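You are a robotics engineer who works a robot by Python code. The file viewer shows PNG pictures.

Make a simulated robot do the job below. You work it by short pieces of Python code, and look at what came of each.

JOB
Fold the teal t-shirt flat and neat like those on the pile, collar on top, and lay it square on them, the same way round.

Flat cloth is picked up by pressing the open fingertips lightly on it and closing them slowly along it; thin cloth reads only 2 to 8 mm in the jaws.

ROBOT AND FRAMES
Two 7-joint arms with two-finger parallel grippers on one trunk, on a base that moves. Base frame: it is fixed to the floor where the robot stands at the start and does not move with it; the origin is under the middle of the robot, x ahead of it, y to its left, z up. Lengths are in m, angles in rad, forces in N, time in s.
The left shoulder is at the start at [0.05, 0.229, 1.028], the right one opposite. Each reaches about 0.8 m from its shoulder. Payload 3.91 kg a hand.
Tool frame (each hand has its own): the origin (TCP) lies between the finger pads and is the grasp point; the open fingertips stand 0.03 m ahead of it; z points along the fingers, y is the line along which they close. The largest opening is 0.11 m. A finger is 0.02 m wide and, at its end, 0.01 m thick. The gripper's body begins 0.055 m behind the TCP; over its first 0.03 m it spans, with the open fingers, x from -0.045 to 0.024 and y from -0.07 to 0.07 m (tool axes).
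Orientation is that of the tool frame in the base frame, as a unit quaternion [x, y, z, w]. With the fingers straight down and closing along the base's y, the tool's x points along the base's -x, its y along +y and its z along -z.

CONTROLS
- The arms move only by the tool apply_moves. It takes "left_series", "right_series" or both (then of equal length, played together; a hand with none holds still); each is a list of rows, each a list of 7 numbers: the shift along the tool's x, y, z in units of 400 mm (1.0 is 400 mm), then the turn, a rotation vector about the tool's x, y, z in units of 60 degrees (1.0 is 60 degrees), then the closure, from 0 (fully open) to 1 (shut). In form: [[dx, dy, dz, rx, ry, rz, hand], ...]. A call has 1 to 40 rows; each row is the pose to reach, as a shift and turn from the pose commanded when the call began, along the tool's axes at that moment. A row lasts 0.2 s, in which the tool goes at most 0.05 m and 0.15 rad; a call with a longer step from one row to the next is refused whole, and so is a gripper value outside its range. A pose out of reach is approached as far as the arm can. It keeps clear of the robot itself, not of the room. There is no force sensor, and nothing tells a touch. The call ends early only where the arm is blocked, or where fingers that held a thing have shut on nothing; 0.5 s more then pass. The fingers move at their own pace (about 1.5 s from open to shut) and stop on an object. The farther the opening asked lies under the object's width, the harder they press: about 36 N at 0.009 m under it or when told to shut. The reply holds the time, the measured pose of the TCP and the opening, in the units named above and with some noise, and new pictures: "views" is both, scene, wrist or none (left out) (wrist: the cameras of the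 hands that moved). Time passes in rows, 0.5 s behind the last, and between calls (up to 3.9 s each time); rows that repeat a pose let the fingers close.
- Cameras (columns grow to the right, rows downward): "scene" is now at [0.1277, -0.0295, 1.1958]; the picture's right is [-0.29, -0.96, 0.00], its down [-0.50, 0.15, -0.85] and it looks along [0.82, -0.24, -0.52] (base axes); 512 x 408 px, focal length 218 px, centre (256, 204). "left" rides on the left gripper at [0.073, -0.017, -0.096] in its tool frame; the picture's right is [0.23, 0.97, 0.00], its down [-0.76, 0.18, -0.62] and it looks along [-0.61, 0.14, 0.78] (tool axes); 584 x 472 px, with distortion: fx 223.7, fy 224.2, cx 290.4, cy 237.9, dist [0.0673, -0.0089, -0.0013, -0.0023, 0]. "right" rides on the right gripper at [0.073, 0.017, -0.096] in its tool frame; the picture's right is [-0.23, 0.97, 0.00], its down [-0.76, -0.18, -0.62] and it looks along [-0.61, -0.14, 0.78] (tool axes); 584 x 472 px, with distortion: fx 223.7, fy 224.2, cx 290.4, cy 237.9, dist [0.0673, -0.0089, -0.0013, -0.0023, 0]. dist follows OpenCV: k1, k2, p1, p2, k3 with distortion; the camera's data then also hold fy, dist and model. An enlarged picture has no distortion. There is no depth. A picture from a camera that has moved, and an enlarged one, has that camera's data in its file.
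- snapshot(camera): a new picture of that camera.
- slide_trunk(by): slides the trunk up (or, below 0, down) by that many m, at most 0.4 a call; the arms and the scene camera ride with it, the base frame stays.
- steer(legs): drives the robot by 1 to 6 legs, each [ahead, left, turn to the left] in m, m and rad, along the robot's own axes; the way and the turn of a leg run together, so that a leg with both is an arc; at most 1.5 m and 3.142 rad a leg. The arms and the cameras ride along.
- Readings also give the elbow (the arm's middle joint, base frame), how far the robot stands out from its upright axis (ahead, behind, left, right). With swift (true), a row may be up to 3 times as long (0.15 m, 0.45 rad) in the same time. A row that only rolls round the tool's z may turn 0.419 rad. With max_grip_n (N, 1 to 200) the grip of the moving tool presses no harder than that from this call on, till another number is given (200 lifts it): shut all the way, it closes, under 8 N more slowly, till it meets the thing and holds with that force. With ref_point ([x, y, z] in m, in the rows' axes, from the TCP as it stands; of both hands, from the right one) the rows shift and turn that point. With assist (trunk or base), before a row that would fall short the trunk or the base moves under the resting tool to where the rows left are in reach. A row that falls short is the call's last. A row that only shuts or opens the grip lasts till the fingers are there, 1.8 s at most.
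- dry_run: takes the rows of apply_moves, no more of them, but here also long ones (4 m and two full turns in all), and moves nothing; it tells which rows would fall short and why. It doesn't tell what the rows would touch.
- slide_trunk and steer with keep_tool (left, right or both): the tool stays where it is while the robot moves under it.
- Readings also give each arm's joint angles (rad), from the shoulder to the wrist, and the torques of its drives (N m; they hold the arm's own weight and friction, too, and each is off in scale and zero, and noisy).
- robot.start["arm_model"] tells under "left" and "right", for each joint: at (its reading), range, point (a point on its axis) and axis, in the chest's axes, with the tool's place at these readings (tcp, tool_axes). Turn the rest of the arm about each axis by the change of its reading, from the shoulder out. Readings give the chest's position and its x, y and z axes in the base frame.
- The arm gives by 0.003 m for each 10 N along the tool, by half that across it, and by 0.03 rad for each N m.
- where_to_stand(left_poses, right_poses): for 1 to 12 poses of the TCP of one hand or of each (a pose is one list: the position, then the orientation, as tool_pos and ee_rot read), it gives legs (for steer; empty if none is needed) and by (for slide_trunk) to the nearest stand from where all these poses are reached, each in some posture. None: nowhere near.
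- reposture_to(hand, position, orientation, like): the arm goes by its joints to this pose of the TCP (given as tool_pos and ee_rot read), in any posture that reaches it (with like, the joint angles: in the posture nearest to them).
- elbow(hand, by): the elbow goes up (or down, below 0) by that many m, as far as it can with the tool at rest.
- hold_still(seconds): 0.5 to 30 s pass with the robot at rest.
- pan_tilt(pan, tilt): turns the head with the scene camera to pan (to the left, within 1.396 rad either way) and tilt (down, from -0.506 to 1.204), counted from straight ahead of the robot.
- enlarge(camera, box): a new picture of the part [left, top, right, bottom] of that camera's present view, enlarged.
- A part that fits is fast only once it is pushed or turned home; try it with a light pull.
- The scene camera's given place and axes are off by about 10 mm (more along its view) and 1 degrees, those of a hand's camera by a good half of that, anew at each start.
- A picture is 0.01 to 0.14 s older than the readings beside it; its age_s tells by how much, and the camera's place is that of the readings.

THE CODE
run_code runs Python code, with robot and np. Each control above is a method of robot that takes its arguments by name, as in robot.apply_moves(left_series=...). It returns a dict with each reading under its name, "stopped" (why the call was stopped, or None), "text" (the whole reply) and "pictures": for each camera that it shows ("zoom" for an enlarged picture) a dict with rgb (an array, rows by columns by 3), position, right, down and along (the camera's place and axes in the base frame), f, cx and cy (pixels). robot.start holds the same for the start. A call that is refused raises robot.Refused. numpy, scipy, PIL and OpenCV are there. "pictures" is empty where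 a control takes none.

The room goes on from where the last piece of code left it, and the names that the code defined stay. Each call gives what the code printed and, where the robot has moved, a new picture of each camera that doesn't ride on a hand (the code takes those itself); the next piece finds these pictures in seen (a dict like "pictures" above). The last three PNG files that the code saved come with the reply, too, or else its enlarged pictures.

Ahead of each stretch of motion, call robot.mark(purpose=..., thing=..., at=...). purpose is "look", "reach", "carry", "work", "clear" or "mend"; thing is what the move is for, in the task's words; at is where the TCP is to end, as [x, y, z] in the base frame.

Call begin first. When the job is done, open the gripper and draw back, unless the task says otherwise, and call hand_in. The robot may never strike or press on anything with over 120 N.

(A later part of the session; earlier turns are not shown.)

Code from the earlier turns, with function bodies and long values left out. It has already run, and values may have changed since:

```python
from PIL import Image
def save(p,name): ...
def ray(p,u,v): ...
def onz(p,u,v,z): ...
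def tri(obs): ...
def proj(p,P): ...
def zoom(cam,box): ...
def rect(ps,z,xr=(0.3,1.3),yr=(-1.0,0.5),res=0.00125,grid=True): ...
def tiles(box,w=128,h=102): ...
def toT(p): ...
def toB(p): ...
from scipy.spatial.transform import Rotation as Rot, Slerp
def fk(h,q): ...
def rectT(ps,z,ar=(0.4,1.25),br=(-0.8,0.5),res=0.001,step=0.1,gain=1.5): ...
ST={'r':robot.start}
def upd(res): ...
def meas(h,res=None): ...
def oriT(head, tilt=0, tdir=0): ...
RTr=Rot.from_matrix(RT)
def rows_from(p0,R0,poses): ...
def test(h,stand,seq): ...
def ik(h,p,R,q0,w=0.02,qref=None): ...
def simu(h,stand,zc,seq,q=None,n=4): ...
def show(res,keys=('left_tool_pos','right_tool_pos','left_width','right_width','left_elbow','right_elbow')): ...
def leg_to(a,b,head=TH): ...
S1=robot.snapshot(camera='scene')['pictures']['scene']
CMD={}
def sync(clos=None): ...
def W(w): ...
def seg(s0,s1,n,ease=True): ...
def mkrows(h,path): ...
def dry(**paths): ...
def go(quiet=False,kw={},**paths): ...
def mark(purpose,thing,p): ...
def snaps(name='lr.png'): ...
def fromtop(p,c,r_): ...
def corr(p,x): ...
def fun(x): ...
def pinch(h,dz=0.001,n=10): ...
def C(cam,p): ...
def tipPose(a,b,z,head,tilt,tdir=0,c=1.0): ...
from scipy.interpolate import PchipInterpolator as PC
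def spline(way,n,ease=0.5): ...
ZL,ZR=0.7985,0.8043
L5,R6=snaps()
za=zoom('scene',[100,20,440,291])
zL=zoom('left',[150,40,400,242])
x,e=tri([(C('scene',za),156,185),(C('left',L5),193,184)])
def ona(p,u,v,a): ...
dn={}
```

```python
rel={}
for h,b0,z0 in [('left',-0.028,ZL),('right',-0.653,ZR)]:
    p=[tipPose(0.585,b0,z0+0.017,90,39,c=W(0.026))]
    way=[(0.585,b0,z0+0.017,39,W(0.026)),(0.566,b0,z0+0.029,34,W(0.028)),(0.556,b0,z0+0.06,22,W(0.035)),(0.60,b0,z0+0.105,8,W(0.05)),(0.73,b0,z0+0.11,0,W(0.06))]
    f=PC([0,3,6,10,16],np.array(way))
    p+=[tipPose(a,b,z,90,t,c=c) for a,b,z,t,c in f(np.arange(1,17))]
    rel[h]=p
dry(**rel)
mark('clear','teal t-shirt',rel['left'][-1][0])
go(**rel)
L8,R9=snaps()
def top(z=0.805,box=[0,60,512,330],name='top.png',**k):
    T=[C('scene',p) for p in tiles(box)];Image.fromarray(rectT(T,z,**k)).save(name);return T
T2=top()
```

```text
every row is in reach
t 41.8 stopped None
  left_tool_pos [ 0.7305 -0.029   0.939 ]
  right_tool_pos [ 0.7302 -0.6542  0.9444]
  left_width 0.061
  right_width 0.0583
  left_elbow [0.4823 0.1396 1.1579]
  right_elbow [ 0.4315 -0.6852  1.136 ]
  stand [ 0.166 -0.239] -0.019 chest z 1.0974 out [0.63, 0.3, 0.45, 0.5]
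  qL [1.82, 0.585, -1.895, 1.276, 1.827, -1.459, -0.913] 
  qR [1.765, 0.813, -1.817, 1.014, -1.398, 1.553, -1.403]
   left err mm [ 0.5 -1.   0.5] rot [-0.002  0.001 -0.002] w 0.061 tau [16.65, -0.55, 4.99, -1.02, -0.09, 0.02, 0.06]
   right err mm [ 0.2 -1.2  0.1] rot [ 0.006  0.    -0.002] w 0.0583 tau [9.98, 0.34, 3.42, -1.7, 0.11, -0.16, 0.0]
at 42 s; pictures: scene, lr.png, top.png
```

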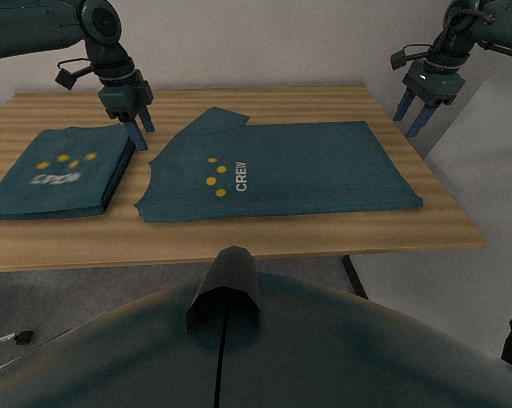

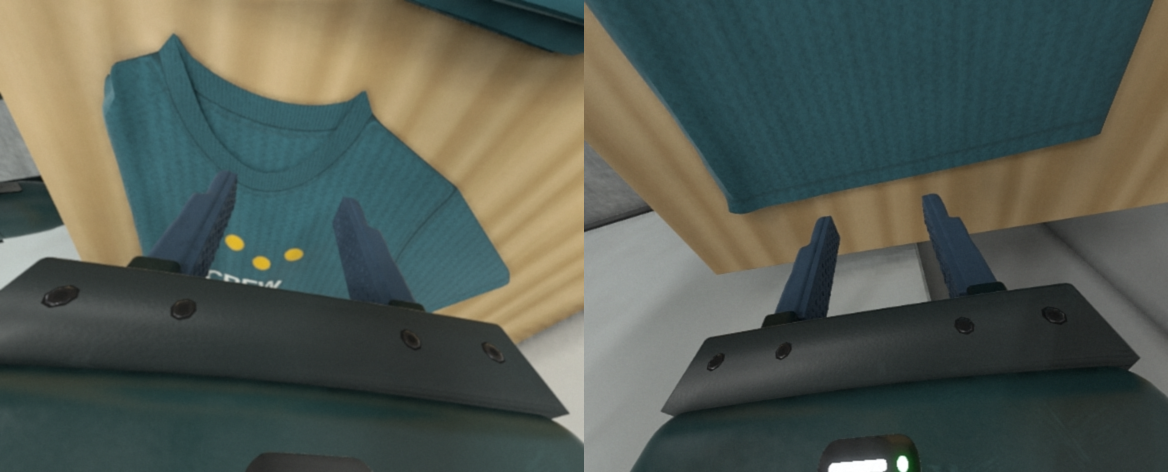

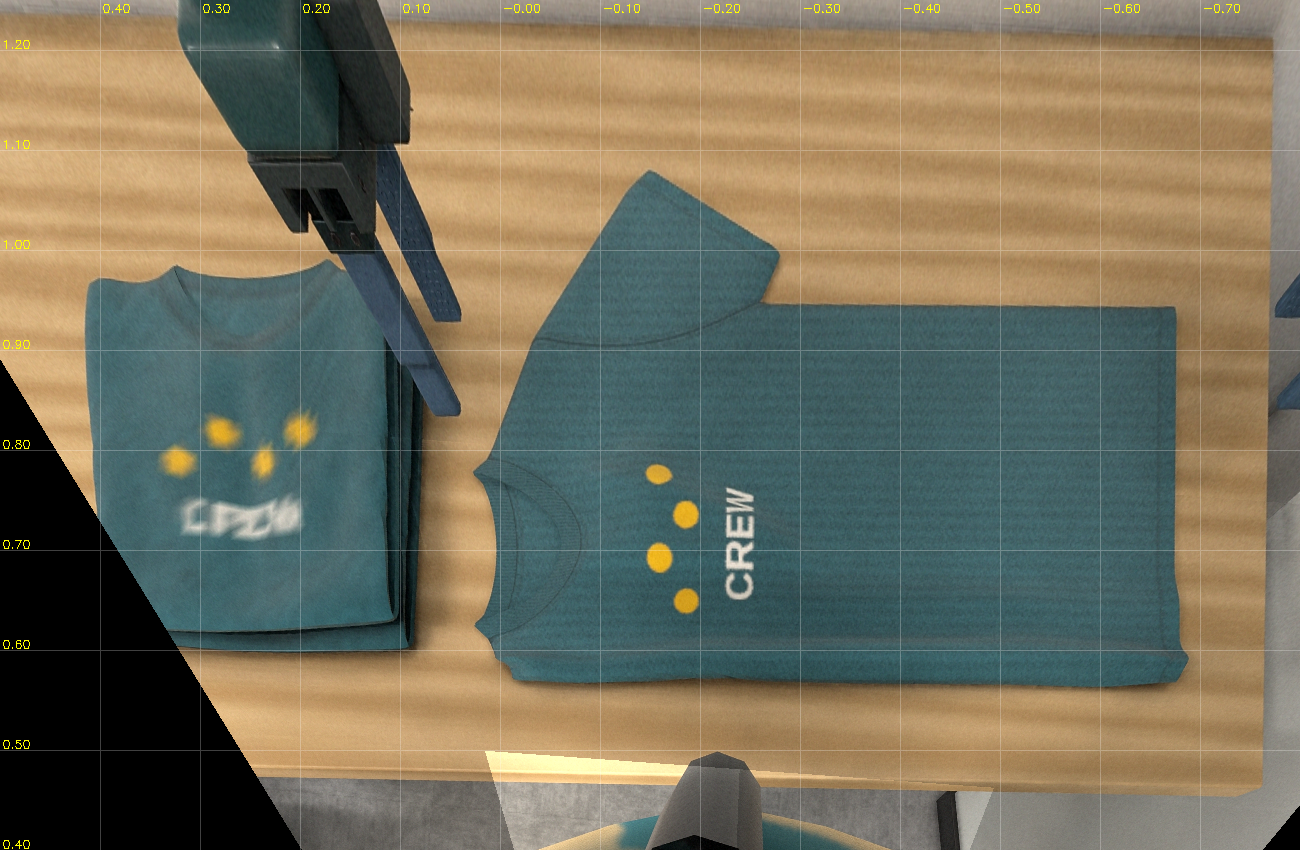

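```python
def pz(pose): return [*map(float,toB(pose[0])),*map(float,(RTr*pose[1]).as_quat())]
for a,t in [(0.81,-25),(0.86,-25),(0.92,-25),(1.0,-25)]:
    res=robot.where_to_stand(left_poses=[pz(tipPose(a,-0.03,0.815,90,t))],right_poses=[pz(tipPose(a,-0.653,0.815,90,t))]);print(a,res['text'])
save(zoom('left',[0,100,200,262]),'a.png')
for uv in [(10,185),(58,215),(5,240)]:
    o,d=ray(C('left',L8),*uv);print(uv,[toT(o+d*s).round(2) for s in (0.5,0.7,0.9,1.1)])
for uv in [(235,247),(120,305),(400,305)]:
    o,d=ray(C('scene',S1),*uv);print(uv,[toT(o+d*s).round(3) for s in (0.1,0.2,0.3,0.45)])
```

```text
0.81 legs: [[0.15, -0.075, 0.0]]
by: -0.1
0.86 legs: None
by: None
0.92 legs: None
by: None
1.0 legs: None
by: None
(10, 185) [array([ 0.38, -0.19,  0.74]), array([ 0.25, -0.28,  0.62]), array([ 0.12, -0.37,  0.51]), array([-0.02, -0.46,  0.39])]
(58, 215) [array([ 0.42, -0.23,  0.74]), array([ 0.3 , -0.34,  0.62]), array([ 0.18, -0.45,  0.5 ]), array([ 0.06, -0.56,  0.38])]
(5, 240) [array([ 0.39, -0.25,  0.79]), array([ 0.26, -0.36,  0.69]), array([ 0.13, -0.47,  0.59]), array([-0.  , -0.59,  0.49])]
(235, 247) [array([ 0.326, -0.244,  1.139]), array([ 0.371, -0.237,  1.05 ]), array([ 0.416, -0.231,  0.961]), array([ 0.484, -0.222,  0.827])]
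(120, 305) [array([ 0.303, -0.202,  1.143]), array([ 0.326, -0.154,  1.058]), array([ 0.349, -0.106,  0.974]), array([ 0.384, -0.035,  0.846])]
(400, 305) [array([ 0.296, -0.303,  1.144]), array([ 0.311, -0.355,  1.06 ]), array([ 0.327, -0.408,  0.977]), array([ 0.35 , -0.486,  0.851])]
at 42 s; pictures: scene, a.png
```

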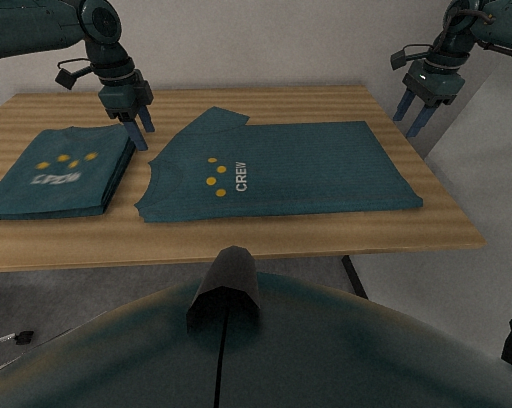

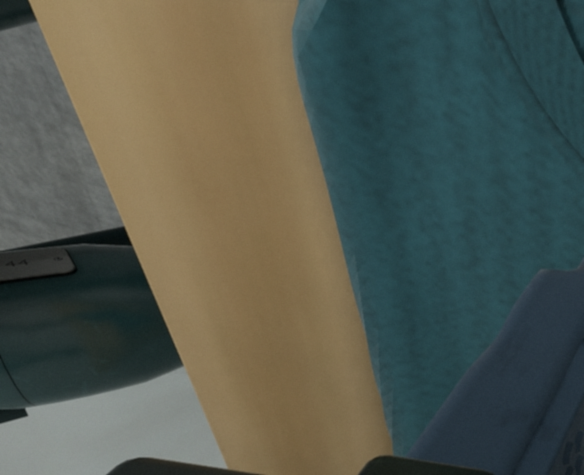

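```python
for a,t,z in [(0.81,-25,0.915),(0.83,-25,0.915),(0.81,-25,1.0),(0.78,-25,0.815),(0.81,-15,0.815),(0.83,-25,0.815)]:
    res=robot.where_to_stand(left_poses=[pz(tipPose(a,-0.03,z,90,t))],right_poses=[pz(tipPose(a,-0.653,z,90,t))]);print(a,t,z,res['text'].replace('\n',' '))
for stand,zc in [((0.28,-0.24),1.098)]:
  for h,b in [('left',-0.03),('right',-0.653)]:
    seq=[]
    for a,z,t in [(0.838,0.90,0),(0.838,0.80,0),(0.81,0.80,0),(0.76,0.93,-5),(0.62,1.035,-10),(0.72,0.92,-20),(0.815,0.815,-25),(0.84,0.84,-12),(0.84,0.9,0)]:
        p,R,c=tipPose(a,b,z,90,t);seq.append((*[float(v) for v in p.round(3)],R))
    simu(h,stand,zc,seq)
```

```text
0.81 -25 0.915 legs: [[0.15, -0.075, 0.0]] by: 0.0
0.83 -25 0.915 legs: [[0.15, -0.075, 0.0]] by: 0.0
0.81 -25 1.0 legs: [[0.15, -0.075, 0.0]] by: 0.1
0.78 -25 0.815 legs: [[0.15, -0.075, 0.0]] by: -0.1
0.81 -15 0.815 legs: [[0.15, -0.075, 0.0]] by: -0.1
0.83 -25 0.815 legs: [[0.15, -0.075, 0.0]] by: -0.1
l (0.838, -0.03, 0.93) err 0.000 0.000 [ 1.81  0.58 -1.9   1.31  1.82 -1.44 -0.89] elbow [0.59 0.14 1.16]
l (0.838, -0.03, 0.83) err 0.000 0.000 [ 1.64  0.55 -1.96  1.27  1.74 -1.26 -0.89] elbow [0.6  0.14 1.11]
l (0.81, -0.03, 0.83) err 0.000 0.000 [ 1.67  0.62 -1.97  1.43  1.7  -1.24 -0.8 ] elbow [0.59 0.15 1.12]
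l (0.763, -0.03, 0.96) err 0.000 0.000 [ 1.91  0.72 -1.89  1.6   1.89 -1.53 -0.74] elbow [0.56 0.18 1.17]
l (0.625, -0.03, 1.065) err 0.000 0.000 [ 2.18  0.91 -1.78  2.    2.18 -1.76 -0.48] elbow [0.5  0.22 1.21]
l (0.73, -0.03, 0.948) err 0.000 0.000 [ 1.86  0.68 -1.91  1.54  2.05 -1.68 -0.77] elbow [0.57 0.17 1.16]
l (0.828, -0.03, 0.842) err 0.000 0.000 [ 1.56  0.3  -1.95  0.72  2.02 -1.72 -1.19] elbow [0.63 0.06 1.09]
l (0.846, -0.03, 0.869) err 0.000 0.000 [ 1.66  0.42 -1.94  0.98  1.93 -1.53 -1.07] elbow [0.62 0.1  1.12]
l (0.84, -0.03, 0.93) err 0.000 0.000 [ 1.82  0.57 -1.93  1.29  1.84 -1.42 -0.9 ] elbow [0.59 0.14 1.16]
r (0.838, -0.653, 0.93) err 0.000 0.000 [ 1.75  0.88 -1.83  1.1  -1.41  1.52 -1.37] elbow [ 0.54 -0.69  1.13]
r (0.838, -0.653, 0.83) err 0.000 0.000 [ 1.57  0.85 -1.86  1.06 -1.43  1.32 -1.38] elbow [ 0.55 -0.69  1.09]
r (0.81, -0.653, 0.83) err 0.000 0.000 [ 1.59  0.95 -1.87  1.24 -1.46  1.31 -1.3 ] elbow [ 0.53 -0.71  1.1 ]
r (0.763, -0.653, 0.96) err 0.000 0.000 [ 1.86  1.07 -1.82  1.42 -1.41  1.68 -1.24] elbow [ 0.49 -0.73  1.14]
r (0.625, -0.653, 1.065) err 0.000 0.000 [ 2.55  1.32 -2.21  1.82 -1.19  1.99 -1.08] elbow [ 0.39 -0.77  1.17]
r (0.73, -0.653, 0.948) err 0.000 0.000 [ 2.07  0.95 -2.27  1.35 -1.14  1.71 -1.31] elbow [ 0.51 -0.71  1.18]
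r (0.828, -0.653, 0.842) err 0.001 0.004 [ 1.48  0.37 -2.21  0.16 -1.02  1.8  -1.82] elbow [ 0.62 -0.57  1.06]
r (0.846, -0.653, 0.869) err 0.000 0.000 [ 1.7   0.61 -2.2   0.7  -1.07  1.53 -1.58] elbow [ 0.59 -0.63  1.12]
r (0.84, -0.653, 0.93) err 0.000 0.000 [ 1.94  0.81 -2.2   1.09 -1.18  1.38 -1.41] elbow [ 0.54 -0.68  1.17]
at 42 s; pictures: scene
```

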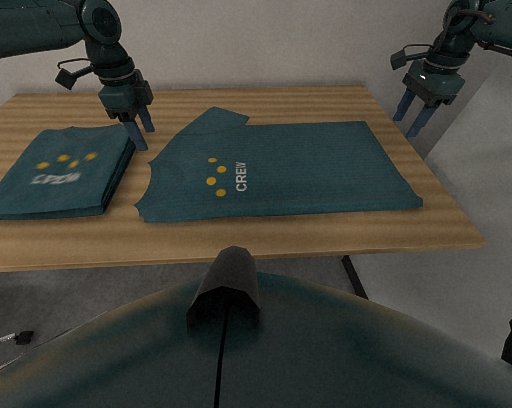

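```python
mark('reach','teal t-shirt, far fold line at shoulder and hem',[0.855,-0.02,0.94])
show(robot.steer(legs=[leg_to(0.293,-0.232)]))
sync()
L9,R10=snaps()
T3=top(box=[0,70,512,340])
```

```text
t 43.4 stopped None
  left_tool_pos [ 0.8572 -0.0129  0.9391]
  right_tool_pos [ 0.8678 -0.6383  0.9444]
  left_width 0.061
  right_width 0.0583
  left_elbow [0.6059 0.1509 1.158 ]
  right_elbow [ 0.5691 -0.6741  1.1361]
  stand [ 0.295 -0.233] 0.002 chest z 1.0974 out [0.63, 0.3, 0.45, 0.5]
  qL [1.82, 0.585, -1.895, 1.278, 1.827, -1.459, -0.913] 
  qR [1.765, 0.815, -1.817, 1.016, -1.4, 1.552, -1.401]
at 43 s; pictures: scene, lr.png, top.png
```

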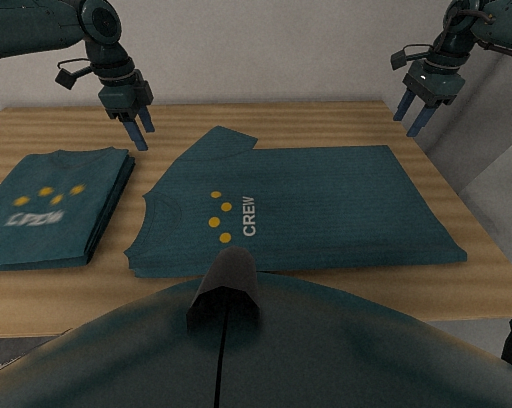

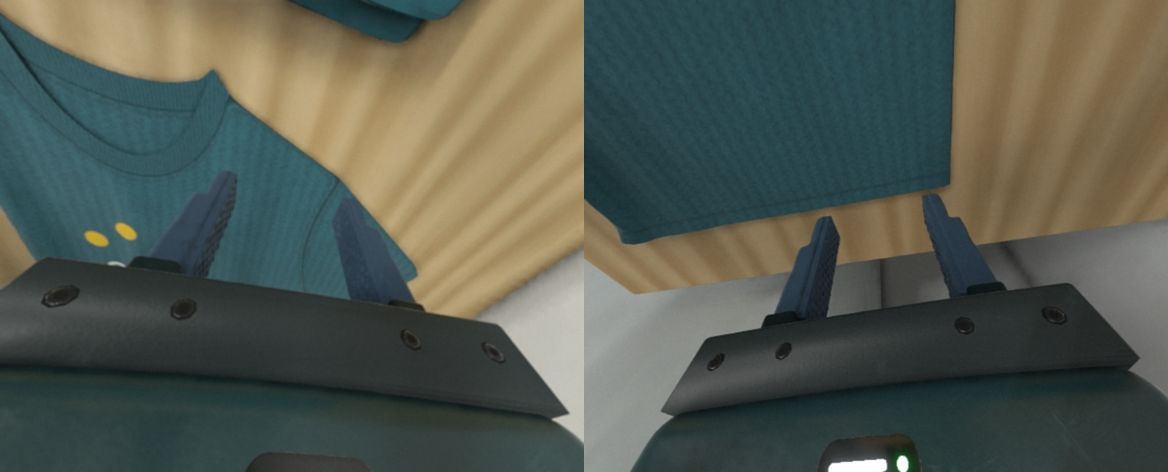

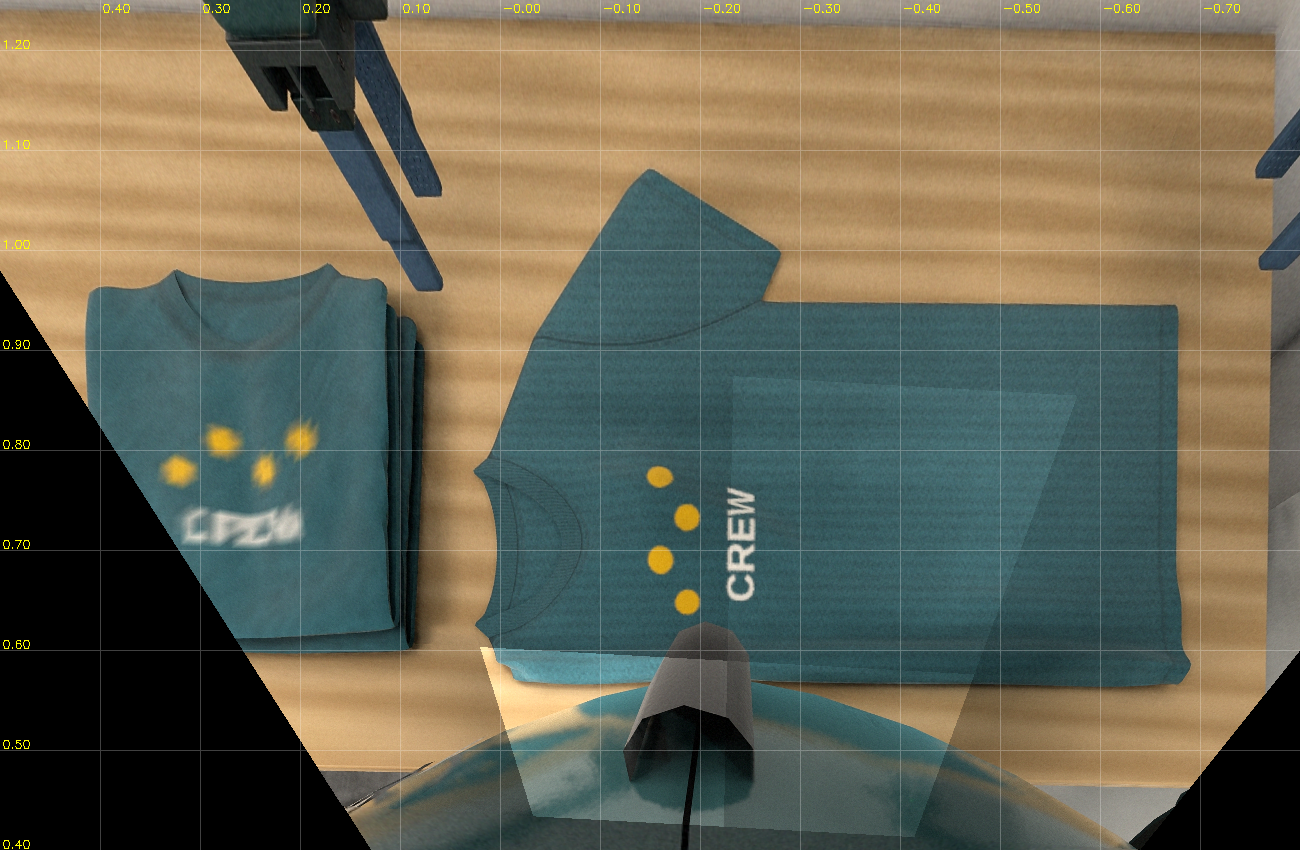

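```python
def descend(h,p,R,c,n=9):
    p0,R0,c0=CMD[h];p=np.array(p,float);sl=Slerp([0,1],Rot.concatenate([R0,R]));out=[]
    for i in range(1,n+1):
        t=i/n;u=min(1,t/0.7);u=3*u*u-2*u**3;v=1-(1-(0.5*t+0.5*(3*t*t-2*t**3)))**1.4
        out.append((np.r_[p0[:2]+(p[:2]-p0[:2])*u,p0[2]+(p[2]-p0[2])*v],sl(u),c0+(c-c0)*u))
    return out
pl=descend('left',[0.839,-0.038,0.8255],oriT(90),W(0.06));pr=descend('right',[0.835,-0.654,0.831],oriT(90),W(0.06))
mark('reach','teal t-shirt, far fold line at shoulder and hem',pl[-1][0])
go(left=pl,right=pr)
L10,R11=snaps()
```

```text
t 45.8 stopped None
  left_tool_pos [ 0.8396 -0.038   0.8286]
  right_tool_pos [ 0.8355 -0.6543  0.8343]
  left_width 0.0583
  right_width 0.0583
  left_elbow [0.6184 0.1421 1.111 ]
  right_elbow [ 0.5464 -0.6994  1.0942]
  stand [ 0.293 -0.234] 0.005 chest z 1.0971 out [0.6, 0.3, 0.45, 0.53]
  qL [1.648, 0.553, -1.96, 1.346, 1.716, -1.248, -0.817] 
  qR [1.583, 0.93, -1.85, 1.166, -1.456, 1.323, -1.347]
   left err mm [0.6 0.  3.1] rot [ 0.002 -0.004 -0.002] w 0.0583 tau [13.06, -0.71, 3.45, -0.21, 0.05, -0.07, -0.01]
   right err mm [ 0.5 -0.3  3.3] rot [ 0.    -0.006 -0.002] w 0.0583 tau [7.36, 0.53, 2.78, -1.65, 0.18, -0.17, -0.04]
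at 46 s; pictures: scene, lr.png
```

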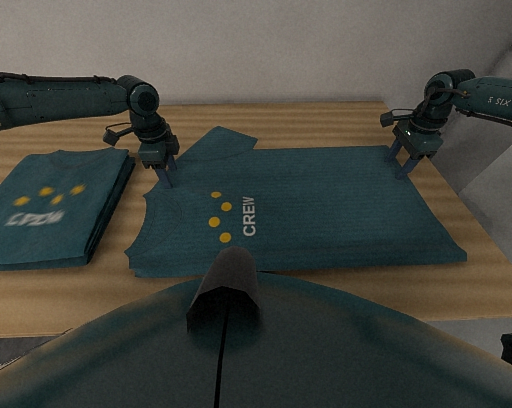

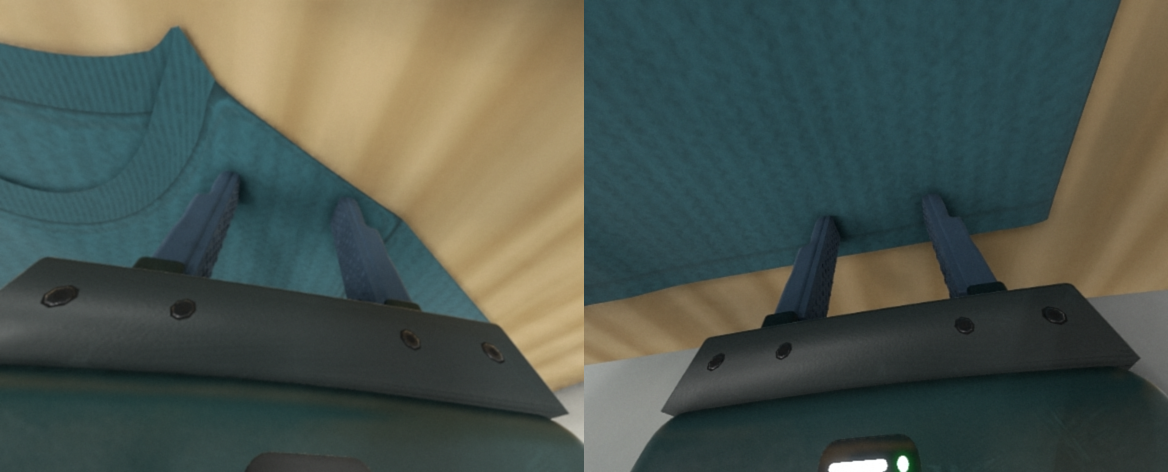

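```python
def pinch2(h,shift,n=10,wend=0.012):
    p,R,c=CMD[h];shift=np.array(shift,float);w0=0.11*(1-c);out=[]
    for i in range(1,n+1):
        w=w0+(wend-w0)*i/n;out.append((p+shift*(w0-w)/(w0-0.004),R,W(w)))
    return out+[(p+shift,R,1.0)]*2
mark('work','teal t-shirt, pinch the far fold line',CMD['left'][0]+[-0.027,0,0])
go(left=pinch2('left',[-0.027,0,0.0003],9),right=pinch2('right',[-0.027,0,0.0003],9))
L11,R12=snaps()
up={}
for h,a0,b0,z0 in [('left',0.812,-0.038,ZL),('right',0.808,-0.654,ZR)]:
    db=-0.003 if h=='right' else 0
    way=[(a0,b0,z0-0.003,0),(a0-0.012,b0,z0+0.03,-2),(a0-0.085,b0+db,z0+0.12,-9),(0.64,b0+db,z0+0.20,-15),(0.588,b0+db,z0+0.235,-18)]
    up[h]=[tipPose(a,b,z,90,t) for a,b,z,t in spline(way,18)]
dry(**up)
```

```text
t 48.4 stopped None
  left_tool_pos [ 0.8137 -0.0382  0.8294]
  right_tool_pos [ 0.8096 -0.654   0.8343]
  left_width 0.0045
  right_width 0.0041
  left_elbow [0.6076 0.161  1.1141]
  right_elbow [ 0.5237 -0.7168  1.096 ]
  stand [ 0.293 -0.234] 0.005 chest z 1.097 out [0.58, 0.3, 0.46, 0.55]
  qL [1.665, 0.62, -1.965, 1.494, 1.677, -1.229, -0.733] 
  qR [1.599, 1.025, -1.855, 1.319, -1.489, 1.312, -1.29]
   left err mm [ 1.7 -0.2  3.6] rot [-0.008 -0.009 -0.002] w 0.0045 tau [11.99, -0.16, 3.28, -0.09, 0.17, -0.4, -0.03]
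   right err mm [1.6 0.  3. ] rot [ 0.003 -0.008  0.001] w 0.0041 tau [6.07, 1.64, 2.6, -1.13, 0.21, 0.16, -0.06]
right hand would fall short: row 17, 18 (row 17: joint 3, 6 at its end (1 is at the shoulder); short by 0.008 m and 0.0 rad; another posture of the arm reaches the last pose; with assist the robot looks for a place from which the rows are in reach)
at 49 s; pictures: scene, lr.png
```

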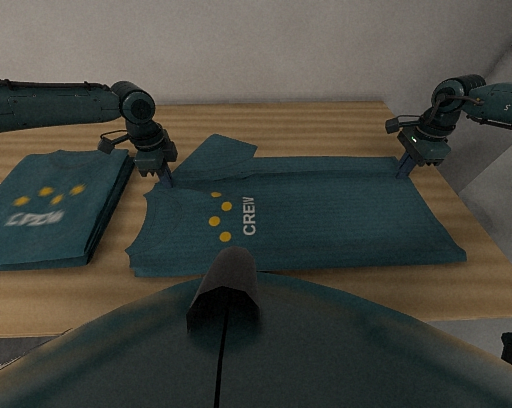

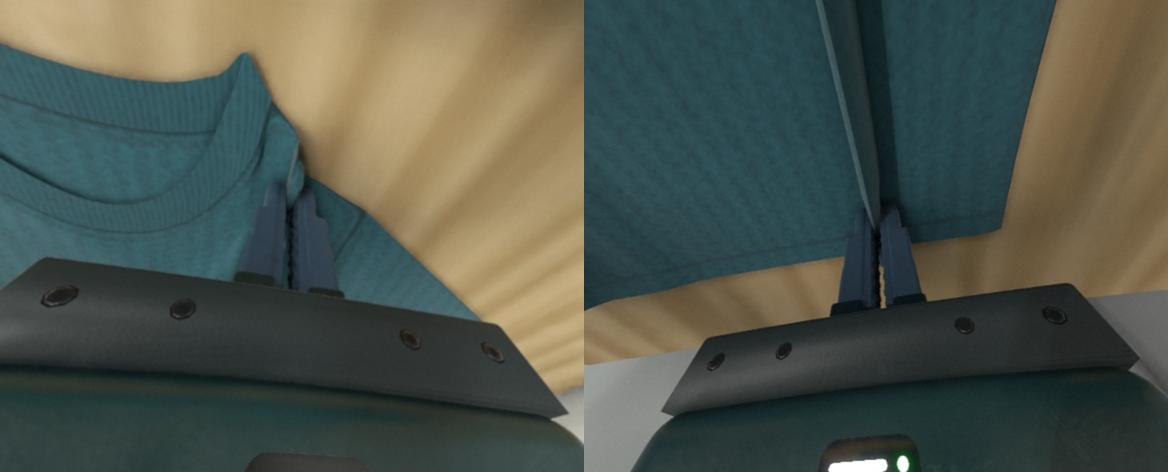

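```python
for tt in (-12,-8):
  up={};dn={}
  for h,a0,b0,z0 in [('left',0.812,-0.038,ZL),('right',0.808,-0.654,ZR)]:
    db=-0.003 if h=='right' else 0
    way=[(a0,b0,z0-0.003,0),(a0-0.012,b0,z0+0.03,-2),(a0-0.085,b0+db,z0+0.12,tt*0.7),(0.64,b0+db,z0+0.20,tt),(0.588,b0+db,z0+0.235,tt)]
    up[h]=[tipPose(a,b,z,90,t) for a,b,z,t in spline(way,18)]
    b0+=db
    way=[(0.588,b0,z0+0.235,tt),(0.61,b0,z0+0.21,tt-2),(0.665,b0,z0+0.152,-20),(0.718,b0,z0+0.088,-26),(0.76,b0,z0+0.056,-28),(a0-0.012,b0,z0+0.026,-28),(a0+0.006,b0,z0+0.015,-27)]
    dn[h]=[tipPose(a,b,z,90,t) for a,b,z,t in spline(way,22)]
  dry(**{h:up[h]+dn[h] for h in up})
  h='right';simu(h,(0.293,-0.234),1.097,[(*[float(v) for v in p.round(3)],R) for p,R,c in (up[h]+dn[h])[2::3]],n=2)
```

```text
right hand would fall short: row 17, 18, 19 (row 17: joint 3, 6 at its end (1 is at the shoulder); short by 0.007 m and 0.0 rad; another posture of the arm reaches the last pose; with assist the robot looks for a place from which the rows are in reach)
r (0.795, -0.654, 0.868) err 0.000 0.000 [ 1.67  1.05 -1.85  1.36 -1.47  1.43 -1.27] elbow [ 0.51 -0.72  1.11]
r (0.763, -0.656, 0.914) err 0.000 0.000 [ 1.77  1.12 -1.83  1.47 -1.45  1.6  -1.24] elbow [ 0.49 -0.73  1.12]
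r (0.719, -0.657, 0.964) err 0.000 0.000 [ 1.88  1.22 -1.8   1.6  -1.41  1.78 -1.19] elbow [ 0.46 -0.75  1.13]
r (0.672, -0.657, 1.011) err 0.000 0.000 [ 1.99  1.31 -1.75  1.73 -1.34  1.96 -1.13] elbow [ 0.43 -0.76  1.13]
r (0.628, -0.657, 1.047) err 0.000 0.000 [ 2.61  1.35 -2.31  1.84 -1.21  1.99 -1.1 ] elbow [ 0.4  -0.76  1.16]
r (0.594, -0.657, 1.069) err 0.018 0.017 [ 2.9   1.34 -2.55  1.91 -1.14  1.99 -1.07] elbow [ 0.38 -0.76  1.17]
r (0.615, -0.657, 1.046) err 0.000 0.000 [ 2.82  1.34 -2.55  1.87 -1.17  1.97 -1.11] elbow [ 0.38 -0.76  1.17]
r (0.646, -0.657, 1.015) err 0.000 0.000 [ 2.63  1.22 -2.55  1.76 -1.15  1.84 -1.18] elbow [ 0.42 -0.75  1.19]
r (0.682, -0.657, 0.977) err 0.000 0.000 [ 2.41  1.07 -2.53  1.6  -1.1   1.73 -1.26] elbow [ 0.46 -0.73  1.2 ]
r (0.717, -0.657, 0.934) err 0.000 0.000 [ 2.18  0.92 -2.51  1.39 -1.03  1.66 -1.36] elbow [ 0.51 -0.7   1.2 ]
r (0.757, -0.657, 0.899) err 0.000 0.000 [ 1.96  0.77 -2.46  1.11 -0.96  1.66 -1.47] elbow [ 0.56 -0.67  1.17]
r (0.793, -0.657, 0.87) err 0.000 0.000 [ 1.78  0.63 -2.43  0.81 -0.92  1.69 -1.59] elbow [ 0.6  -0.64  1.14]
r (0.821, -0.657, 0.85) err 0.000 0.000 [ 1.61  0.49 -2.39  0.46 -0.88  1.75 -1.73] elbow [ 0.62 -0.6   1.09]
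right hand would fall short: row 17, 18, 19 (row 17: joint 1, 3, 6 at its end (1 is at the shoulder); short by 0.007 m and 0.0 rad; another posture of the arm reaches the last pose; with assist the robot looks for a place from which the rows are in reach)
r (0.795, -0.654, 0.868) err 0.000 0.000 [ 1.67  1.05 -1.85  1.36 -1.47  1.43 -1.27] elbow [ 0.51 -0.72  1.11]
r (0.762, -0.656, 0.914) err 0.000 0.000 [ 1.77  1.14 -1.83  1.5  -1.46  1.58 -1.23] elbow [ 0.49 -0.74  1.12]
r (0.717, -0.657, 0.964) err 0.000 0.000 [ 1.88  1.26 -1.78  1.65 -1.43  1.74 -1.18] elbow [ 0.45 -0.75  1.13]
r (0.67, -0.657, 1.012) err 0.000 0.000 [ 1.99  1.35 -1.73  1.78 -1.37  1.92 -1.12] elbow [ 0.42 -0.76  1.13]
r (0.626, -0.657, 1.048) err 0.000 0.000 [ 2.58  1.41 -2.21  1.89 -1.26  1.99 -1.09] elbow [ 0.39 -0.77  1.15]
r (0.592, -0.657, 1.069) err 0.018 0.002 [ 2.95  1.39 -2.55  1.94 -1.18  1.99 -1.06] elbow [ 0.37 -0.77  1.16]
r (0.613, -0.657, 1.047) err 0.000 0.000 [ 2.88  1.39 -2.55  1.91 -1.21  1.97 -1.09] elbow [ 0.38 -0.77  1.16]
r (0.644, -0.657, 1.015) err 0.000 0.000 [ 2.66  1.25 -2.55  1.79 -1.17  1.83 -1.16] elbow [ 0.41 -0.75  1.19]
r (0.682, -0.657, 0.977) err 0.000 0.000 [ 2.41  1.07 -2.53  1.6  -1.09  1.73 -1.26] elbow [ 0.46 -0.73  1.2 ]
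r (0.717, -0.657, 0.934) err 0.000 0.000 [ 2.18  0.92 -2.51  1.39 -1.03  1.67 -1.36] elbow [ 0.51 -0.7   1.2 ]
r (0.757, -0.657, 0.899) err 0.000 0.000 [ 1.96  0.77 -2.46  1.11 -0.97  1.66 -1.47] elbow [ 0.56 -0.67  1.17]
r (0.793, -0.657, 0.87) err 0.000 0.000 [ 1.78  0.63 -2.42  0.81 -0.92  1.69 -1.59] elbow [ 0.6  -0.64  1.14]
r (0.821, -0.657, 0.85) err 0.000 0.000 [ 1.61  0.49 -2.39  0.46 -0.89  1.75 -1.73] elbow [ 0.62 -0.6   1.09]
at 53 s; pictures: scene
```

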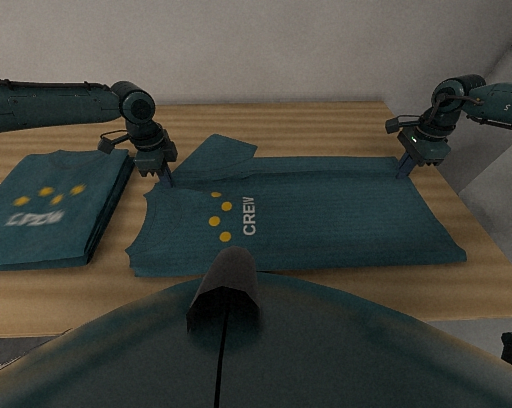

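```python
mark('work','teal t-shirt, fold the far side under',CMD['left'][0])
old={h:CMD[h] for h in CMD}
show(robot.steer(legs=[[0.005,0.03,0.03]],keep_tool='both'))
for h in CMD:
    p,R=meas(h);print(h,((toT(p)-old[h][0])*1000).round(1),((RTr.inv()*R)*old[h][1].inv()).as_rotvec().round(3))
def plan2(tt,tend):
  up={};dn={}
  for h,a0,b0,z0 in [('left',0.812,-0.038,ZL),('right',0.808,-0.654,ZR)]:
    db=-0.003 if h=='right' else 0
    way=[(a0,b0,z0-0.003,0),(a0-0.012,b0,z0+0.03,0),(a0-0.085,b0+db,z0+0.12,tt*0.5),(0.635,b0+db,z0+0.20,tt),(0.582,b0+db,z0+0.235,tt)]
    up[h]=[tipPose(a,b,z,90,t) for a,b,z,t in spline(way,18)]
    b0+=db
    way=[(0.582,b0,z0+0.235,tt),(0.605,b0,z0+0.21,tt-4),(0.662,b0,z0+0.152,-14),(0.716,b0,z0+0.088,-24),(0.76,b0,z0+0.056,-27),(a0-0.012,b0,z0+0.026,tend-2),(a0+0.006,b0,z0+0.014,tend)]
    dn[h]=[tipPose(a,b,z,90,t) for a,b,z,t in spline(way,22)]
  return up,dn
for tt,te in [(0,-24),(4,-24),(8,-22)]:
    up,dn=plan2(tt,te);dry(**{h:up[h]+dn[h] for h in up})
```

```text
t 54.5 stopped None
  left_tool_pos [ 0.8118 -0.0373  0.8294]
  right_tool_pos [ 0.8086 -0.6534  0.8343]
  left_width 0.0045
  right_width 0.0041
  left_elbow [0.6163 0.1713 1.1149]
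  right_elbow [ 0.5188 -0.6963  1.0952]
  stand [ 0.3   -0.206] 0.034 chest z 1.0967 out [0.58, 0.3, 0.44, 0.56]
  qL [1.665, 0.511, -1.963, 1.47, 1.689, -1.227, -0.677] 
  qR [1.595, 1.117, -1.85, 1.309, -1.491, 1.318, -1.365]
left [-0.2  0.7  3.6] [-0.002 -0.009  0.004]
right [0.6 0.6 3. ] [ 0.002 -0.007  0.006]
right hand would fall short: row 36, 37, 38, 39, 40 (row 36: joint 1, 2 at its end (1 is at the shoulder); short by 0.009 m and 0.0 rad; another posture of the arm reaches the last pose; with assist the robot looks for a place from which the rows are in reach)
every row is in reach
every row is in reach
at 55 s; pictures: scene
```

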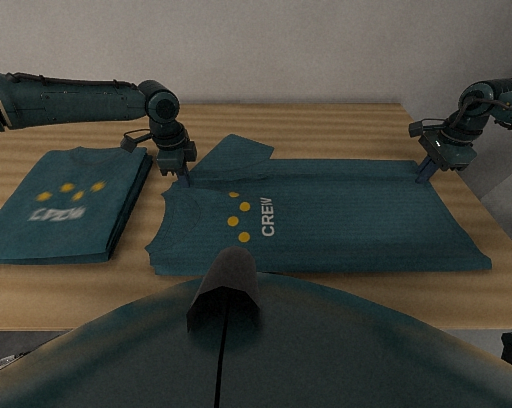

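```python
def simu2(h,path,n=2,every=1):
    x,y,hd=ST['r']['robot x, y, heading'];cp=np.array(ST['r']['chest position']);Rc=Rot.from_rotvec([0,0,hd])
    q=np.array(ST['r'][h+'_joint angles']);p0,R0,_=fk(h,q);R0=Rot.from_matrix(R0);out=[]
    for i,(pt,Rt,c) in enumerate(path):
        p=Rc.inv().apply(toB(pt)-cp);R=Rc.inv()*RTr*Rt;sl=Slerp([0,1],Rot.concatenate([R0,R]))
        for t in np.linspace(0,1,n+1)[1:]: q,e,er,el=ik(h,p0+(p-p0)*t,sl(t),q)
        p0,R0=p,R
        if i%every==every-1 or i==len(path)-1: print(h[0],i+1,np.round(pt,3),'err %.3f %.3f'%(e,er),q.round(2),'elbow',toT(Rc.apply(el)+cp).round(3))
for tt,te in [(8,-23)]:
    up,dn=plan2(tt,te);simu2('right',up['right']+dn['right'],n=1,every=2)
```

```text
r 2 [ 0.8   -0.654  0.855] err 0.000 0.000 [ 1.64  1.15 -1.84  1.36 -1.5   1.38 -1.34] elbow [ 0.509 -0.701  1.101]
r 4 [ 0.785 -0.654  0.884] err 0.000 0.000 [ 1.71  1.22 -1.82  1.45 -1.51  1.45 -1.31] elbow [ 0.491 -0.711  1.108]
r 6 [ 0.758 -0.656  0.916] err 0.000 0.000 [ 1.78  1.32 -1.79  1.59 -1.53  1.52 -1.28] elbow [ 0.46  -0.723  1.112]
r 8 [ 0.726 -0.657  0.949] err 0.000 0.000 [ 1.85  1.44 -1.75  1.74 -1.54  1.6  -1.25] elbow [ 0.425 -0.734  1.11 ]
r 10 [ 0.693 -0.657  0.982] err 0.000 0.000 [ 1.92  1.55 -1.69  1.86 -1.53  1.7  -1.22] elbow [ 0.393 -0.739  1.104]
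r 12 [ 0.659 -0.657  1.012] err 0.000 0.000 [ 1.98  1.64 -1.61  1.96 -1.5   1.8  -1.21] elbow [ 0.365 -0.741  1.095]
r 14 [ 0.627 -0.657  1.037] err 0.000 0.000 [ 2.04  1.71 -1.54  2.03 -1.45  1.91 -1.2 ] elbow [ 0.347 -0.741  1.087]
r 16 [ 0.599 -0.657  1.056] err 0.000 0.000 [ 1.99  1.75 -1.39  2.07 -1.4   1.99 -1.19] elbow [ 0.331 -0.74   1.085]
r 18 [ 0.578 -0.657  1.069] err 0.000 0.000 [ 1.74  1.81 -1.11  2.1  -1.32  1.99 -1.2 ] elbow [ 0.311 -0.738  1.096]
r 20 [ 0.591 -0.657  1.056] err 0.000 0.000 [ 1.7   1.77 -1.15  2.07 -1.35  1.96 -1.2 ] elbow [ 0.321 -0.739  1.099]
r 22 [ 0.61  -0.657  1.038] err 0.000 0.000 [ 1.66  1.71 -1.2   2.02 -1.39  1.95 -1.19] elbow [ 0.342 -0.741  1.102]
r 24 [ 0.635 -0.657  1.016] err 0.000 0.000 [ 1.61  1.59 -1.25  1.9  -1.42  1.98 -1.19] elbow [ 0.38  -0.74   1.104]
r 26 [ 0.663 -0.657  0.992] err 0.000 0.000 [ 1.95  1.45 -1.73  1.75 -1.41  1.98 -1.21] elbow [ 0.42  -0.734  1.115]
r 28 [ 0.689 -0.657  0.964] err 0.000 0.000 [ 1.87  1.33 -1.78  1.6  -1.4   1.95 -1.26] elbow [ 0.456 -0.724  1.12 ]
r 30 [ 0.714 -0.657  0.934] err 0.000 0.000 [ 1.79  1.22 -1.82  1.44 -1.39  1.91 -1.31] elbow [ 0.49  -0.71   1.119]
r 32 [ 0.741 -0.657  0.91 ] err 0.000 0.000 [ 1.72  1.09 -1.85  1.25 -1.38  1.89 -1.38] elbow [ 0.525 -0.691  1.114]
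r 34 [ 0.77  -0.657  0.89 ] err 0.000 0.000 [ 1.65  0.95 -1.86  1.04 -1.37  1.87 -1.47] elbow [ 0.559 -0.666  1.106]
r 36 [ 0.793 -0.657  0.871] err 0.000 0.000 [ 1.59  0.86 -1.86  0.87 -1.37  1.83 -1.54] elbow [ 0.581 -0.645  1.096]
r 38 [ 0.811 -0.657  0.856] err 0.000 0.000 [ 1.55  0.78 -1.85  0.73 -1.37  1.79 -1.61] elbow [ 0.597 -0.626  1.086]
r 40 [ 0.826 -0.657  0.846] err 0.000 0.000 [ 1.52  0.72 -1.85  0.61 -1.37  1.76 -1.66] elbow [ 0.608 -0.611  1.078]
at 55 s; pictures: none, as the robot has not moved
```

```python
def plan2(tt,tend):
  up={};dn={}
  for h,a0,b0,z0 in [('left',0.812,-0.038,ZL),('right',0.808,-0.654,ZR)]:
    db=-0.003 if h=='right' else 0
    t_=tt if h=='right' else 0
    way=[(a0,b0,z0-0.003,0),(a0-0.012,b0,z0+0.03,0),(a0-0.085,b0+db,z0+0.12,t_*0.4),(0.635,b0+db,z0+0.20,t_*0.8),(0.583,b0+db,z0+0.235,t_)]
    up[h]=[tipPose(a,b,z,90,t) for a,b,z,t in spline(way,18)]
    b0+=db
    way=[(0.583,b0,z0+0.235,t_),(0.605,b0,z0+0.21,t_-3),(0.662,b0,z0+0.152,t_*0.8-14),(0.716,b0,z0+0.088,-20),(0.76,b0,z0+0.056,-26),(a0-0.012,b0,z0+0.026,tend-1),(a0+0.006,b0,z0+0.014,tend)]
    dn[h]=[tipPose(a,b,z,90,t) for a,b,z,t in spline(way,22)]
  return up,dn
up,dn=plan2(11,-25)
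res=dry(**{h:up[h]+dn[h] for h in up})
if 'every row' in res['text']:
    mark('work','teal t-shirt, fold the far side under',up['left'][-1][0])
    go(**up)
    L12,R13=snaps()
```

```text
every row is in reach
t 59.4 stopped None
  left_tool_pos [ 0.5815 -0.0369  1.0641]
  right_tool_pos [ 0.5772 -0.6581  1.0685]
  left_width 0.0045
  right_width 0.0041
  left_elbow [0.5048 0.2538 1.2312]
  right_elbow [ 0.3115 -0.7382  1.0759]
  stand [ 0.3   -0.206] 0.032 chest z 1.0966 out [0.34, 0.3, 0.51, 0.59]
  qL [2.25, 0.862, -1.669, 2.276, 2.171, -1.602, -0.194] 
  qR [2.011, 1.824, -1.33, 2.124, -1.361, 2.005, -1.208]
   left err mm [-1.5  1.1  0.6] rot [-0.005 -0.006  0.006] w 0.0045 tau [8.25, -1.81, 3.84, -2.84, -0.03, -0.3, 0.0]
   right err mm [-0.1 -1.1 -0.2] rot [ 0.003 -0.005  0.007] w 0.0041 tau [0.97, -1.81, 3.09, -2.1, -0.14, -0.27, -0.05]
at 59 s; pictures: scene, lr.png
```

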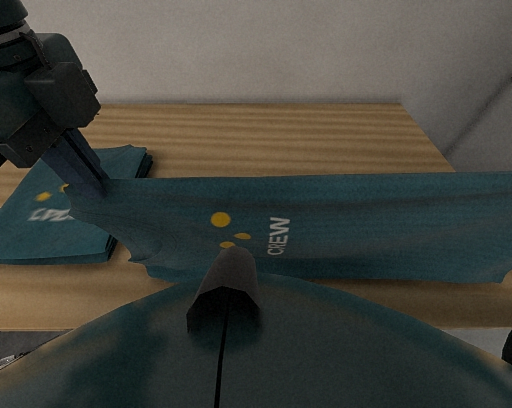

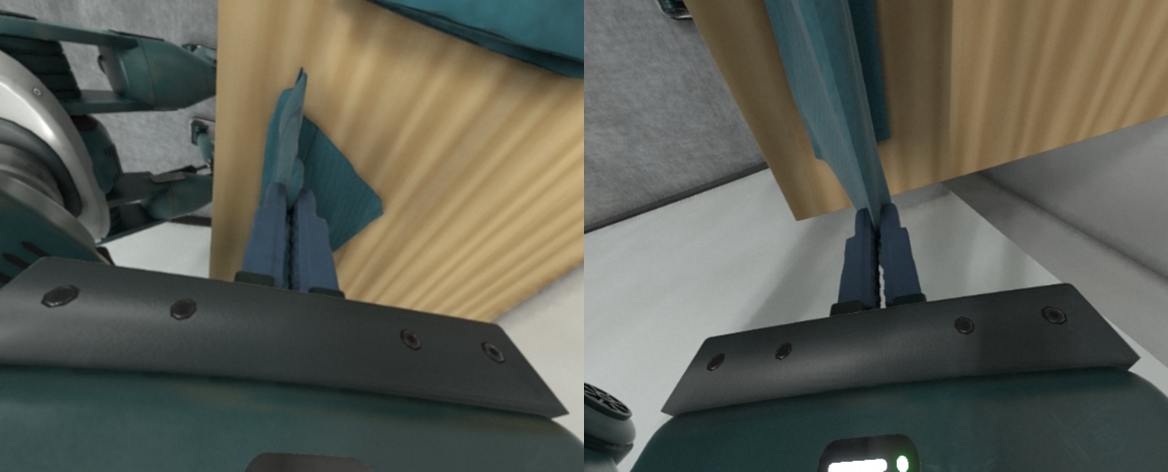

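```python
zL=zoom('left',[230,55,430,260]);zR=zoom('right',[160,0,400,240])
save(zL,'a.png');save(zR,'b.png')
print('near sleeve tip',toT(onz(C('left',L12),383,210,0.803)).round(3))
print('near flap corner',toT(onz(C('right',R13),305,138,0.803)).round(3),'fold',toT(onz(C('right',R13),231,158,0.81)).round(3))
```

```text
near sleeve tip [ 0.786 -0.148  0.803]
near flap corner [ 0.652 -0.676  0.803] fold [ 0.535 -0.672  0.81 ]
at 60 s; pictures: a.png, b.png
```

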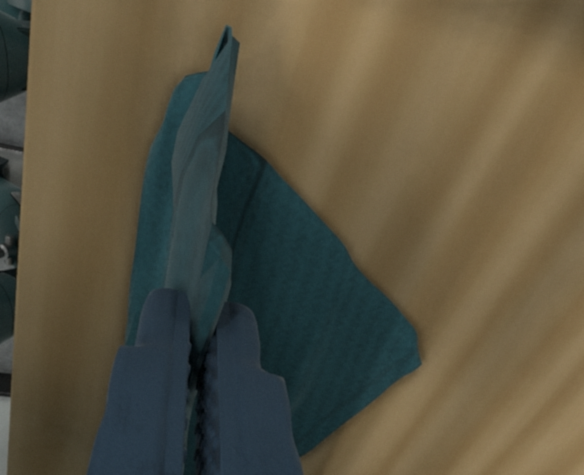

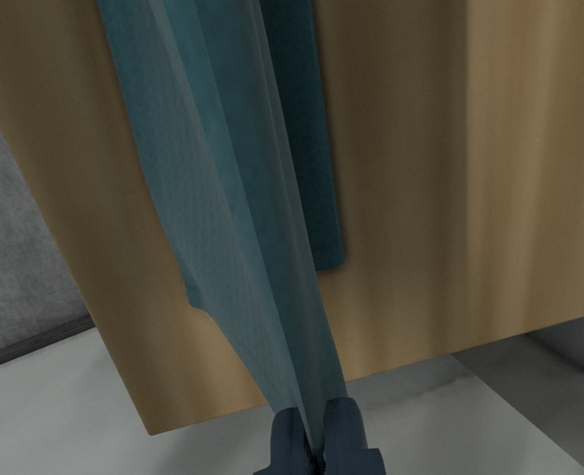

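```python
res=dry(**dn)
if 'every row' in res['text']:
    mark('work','teal t-shirt, fold the far side under',dn['left'][-1][0])
    go(**dn)
    L13,R14=snaps()
    T4=top(box=[0,70,512,340])
```

```text
every row is in reach
t 65.0 stopped None
  left_tool_pos [ 0.8309 -0.0368  0.8429]
  right_tool_pos [ 0.8271 -0.6557  0.8469]
  left_width 0.0045
  right_width 0.004
  left_elbow [0.6458 0.0898 1.0871]
  right_elbow [ 0.6155 -0.6001  1.067 ]
  stand [ 0.3   -0.206] 0.032 chest z 1.0976 out [0.67, 0.3, 0.35, 0.51]
  qL [1.56, 0.234, -1.918, 0.806, 2.021, -1.688, -1.072] 
  qR [1.461, 0.672, -1.686, 0.522, -1.504, 1.836, -1.702]
   left err mm [0.2 1.2 3.2] rot [-0.004 -0.007  0.006] w 0.0045 tau [17.09, 0.15, 3.35, -0.93, 0.04, -0.39, -0.01]
   right err mm [0.4 1.3 1.4] rot [ 0.006 -0.002  0.006] w 0.004 tau [10.29, 2.06, 1.65, -1.4, 0.01, 0.12, -0.05]
at 66 s; pictures: scene, lr.png, top.png
```

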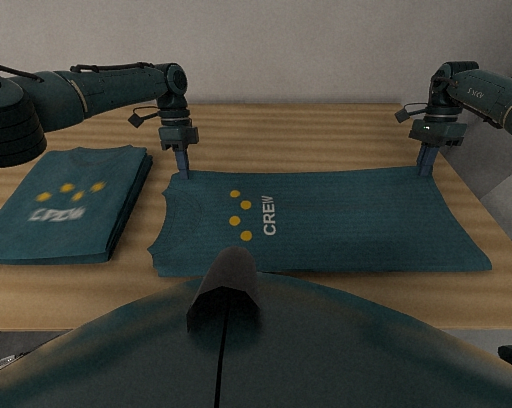

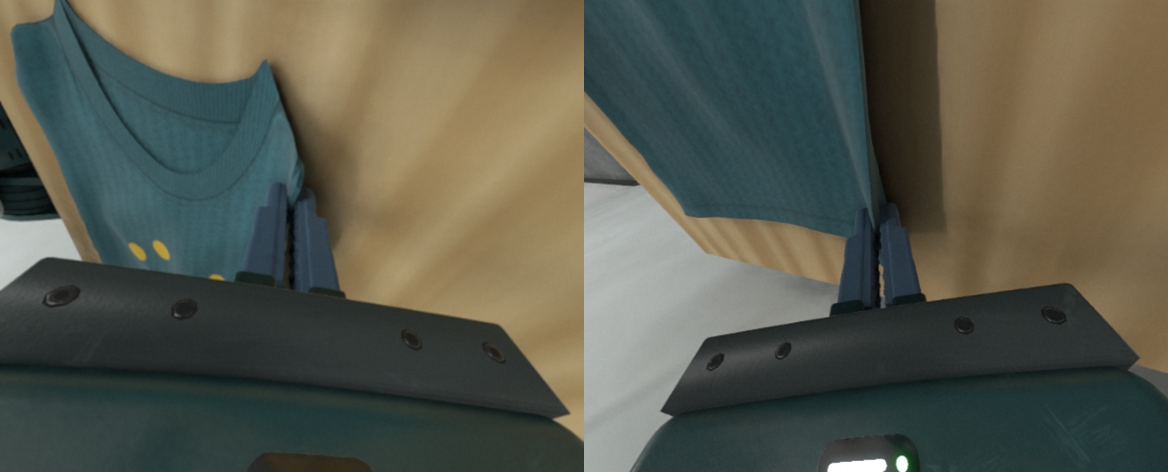

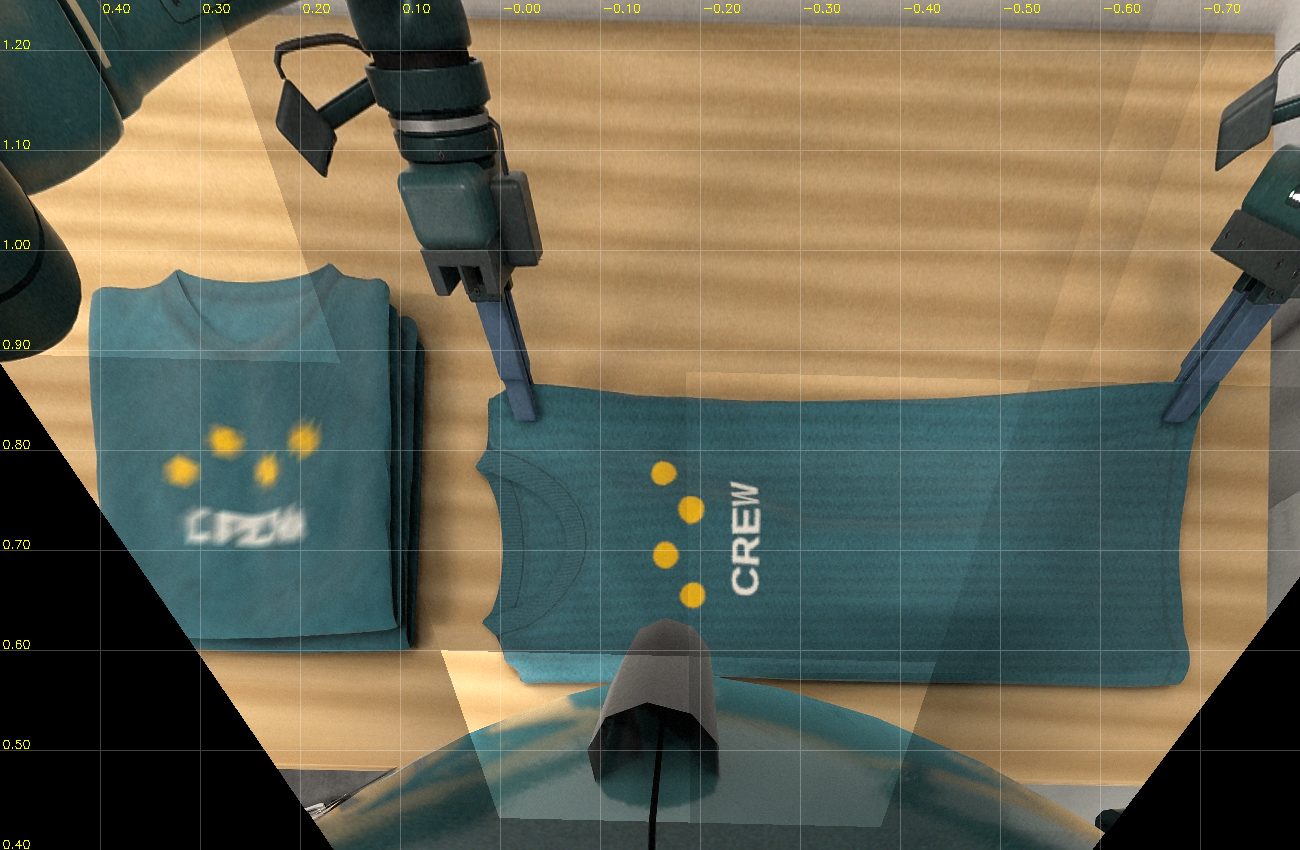

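```python
for h in CMD:
    p,R=meas(h);CMD[h]=(toT(p),RTr.inv()*R,1.0)
rel={}
for h,a0,b0,z0,db,hd in [('left',0.818,-0.037,ZL,-0.03,105),('right',0.814,-0.656,ZR,0.04,75)]:
    p=[tipPose(a0,b0,z0+0.016,90,-25,c=W(0.026))]
    way=[(a0,b0,z0+0.016,90,-25,W(0.026)),(a0+0.02,b0,z0+0.026,90,-18,W(0.028)),(a0+0.032,b0,z0+0.055,90,-8,W(0.035)),(a0+0.02,b0+db*0.3,z0+0.10,90+(hd-90)*0.3,0,W(0.05)),(a0-0.005,b0+db,z0+0.13,hd,0,W(0.06))]
    f=PC([0,3,6,9,12],np.array(way))
    p+=[tipPose(a,b,z,hd_,t,c=c) for a,b,z,hd_,t,c in f(np.arange(1,13))]
    rel[h]=p
res=dry(**rel)
if 'every row' in res['text']:
    mark('clear','teal t-shirt',rel['left'][-1][0])
    go(**rel)
    L14,R15=snaps()
    T5=top(z=0.81,box=[0,70,512,340])
```

```text
every row is in reach
t 68.9 stopped None
  left_tool_pos [ 0.8121 -0.0668  0.9587]
  right_tool_pos [ 0.8084 -0.6156  0.9647]
  left_width 0.0607
  right_width 0.0599
  left_elbow [0.6106 0.1547 1.1869]
  right_elbow [ 0.5205 -0.694   1.1199]
  stand [ 0.3   -0.206] 0.032 chest z 1.0973 out [0.58, 0.3, 0.42, 0.56]
  qL [1.911, 0.456, -1.916, 1.463, 1.895, -1.415, -0.408] 
  qR [1.717, 1.108, -1.597, 1.412, -1.527, 1.682, -0.972]
   left err mm [-0.9  0.2  0.2] rot [-0.004 -0.007  0.002] w 0.0607 tau [14.95, -0.61, 5.37, -1.99, 0.0, -0.11, -0.01]
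   right err mm [-0.6  0.4  0.4] rot [-0.004 -0.004  0.001] w 0.0599 tau [7.4, -0.42, 4.16, -1.4, 0.19, -0.08, -0.1]
at 69 s; pictures: scene, lr.png, top.png
```

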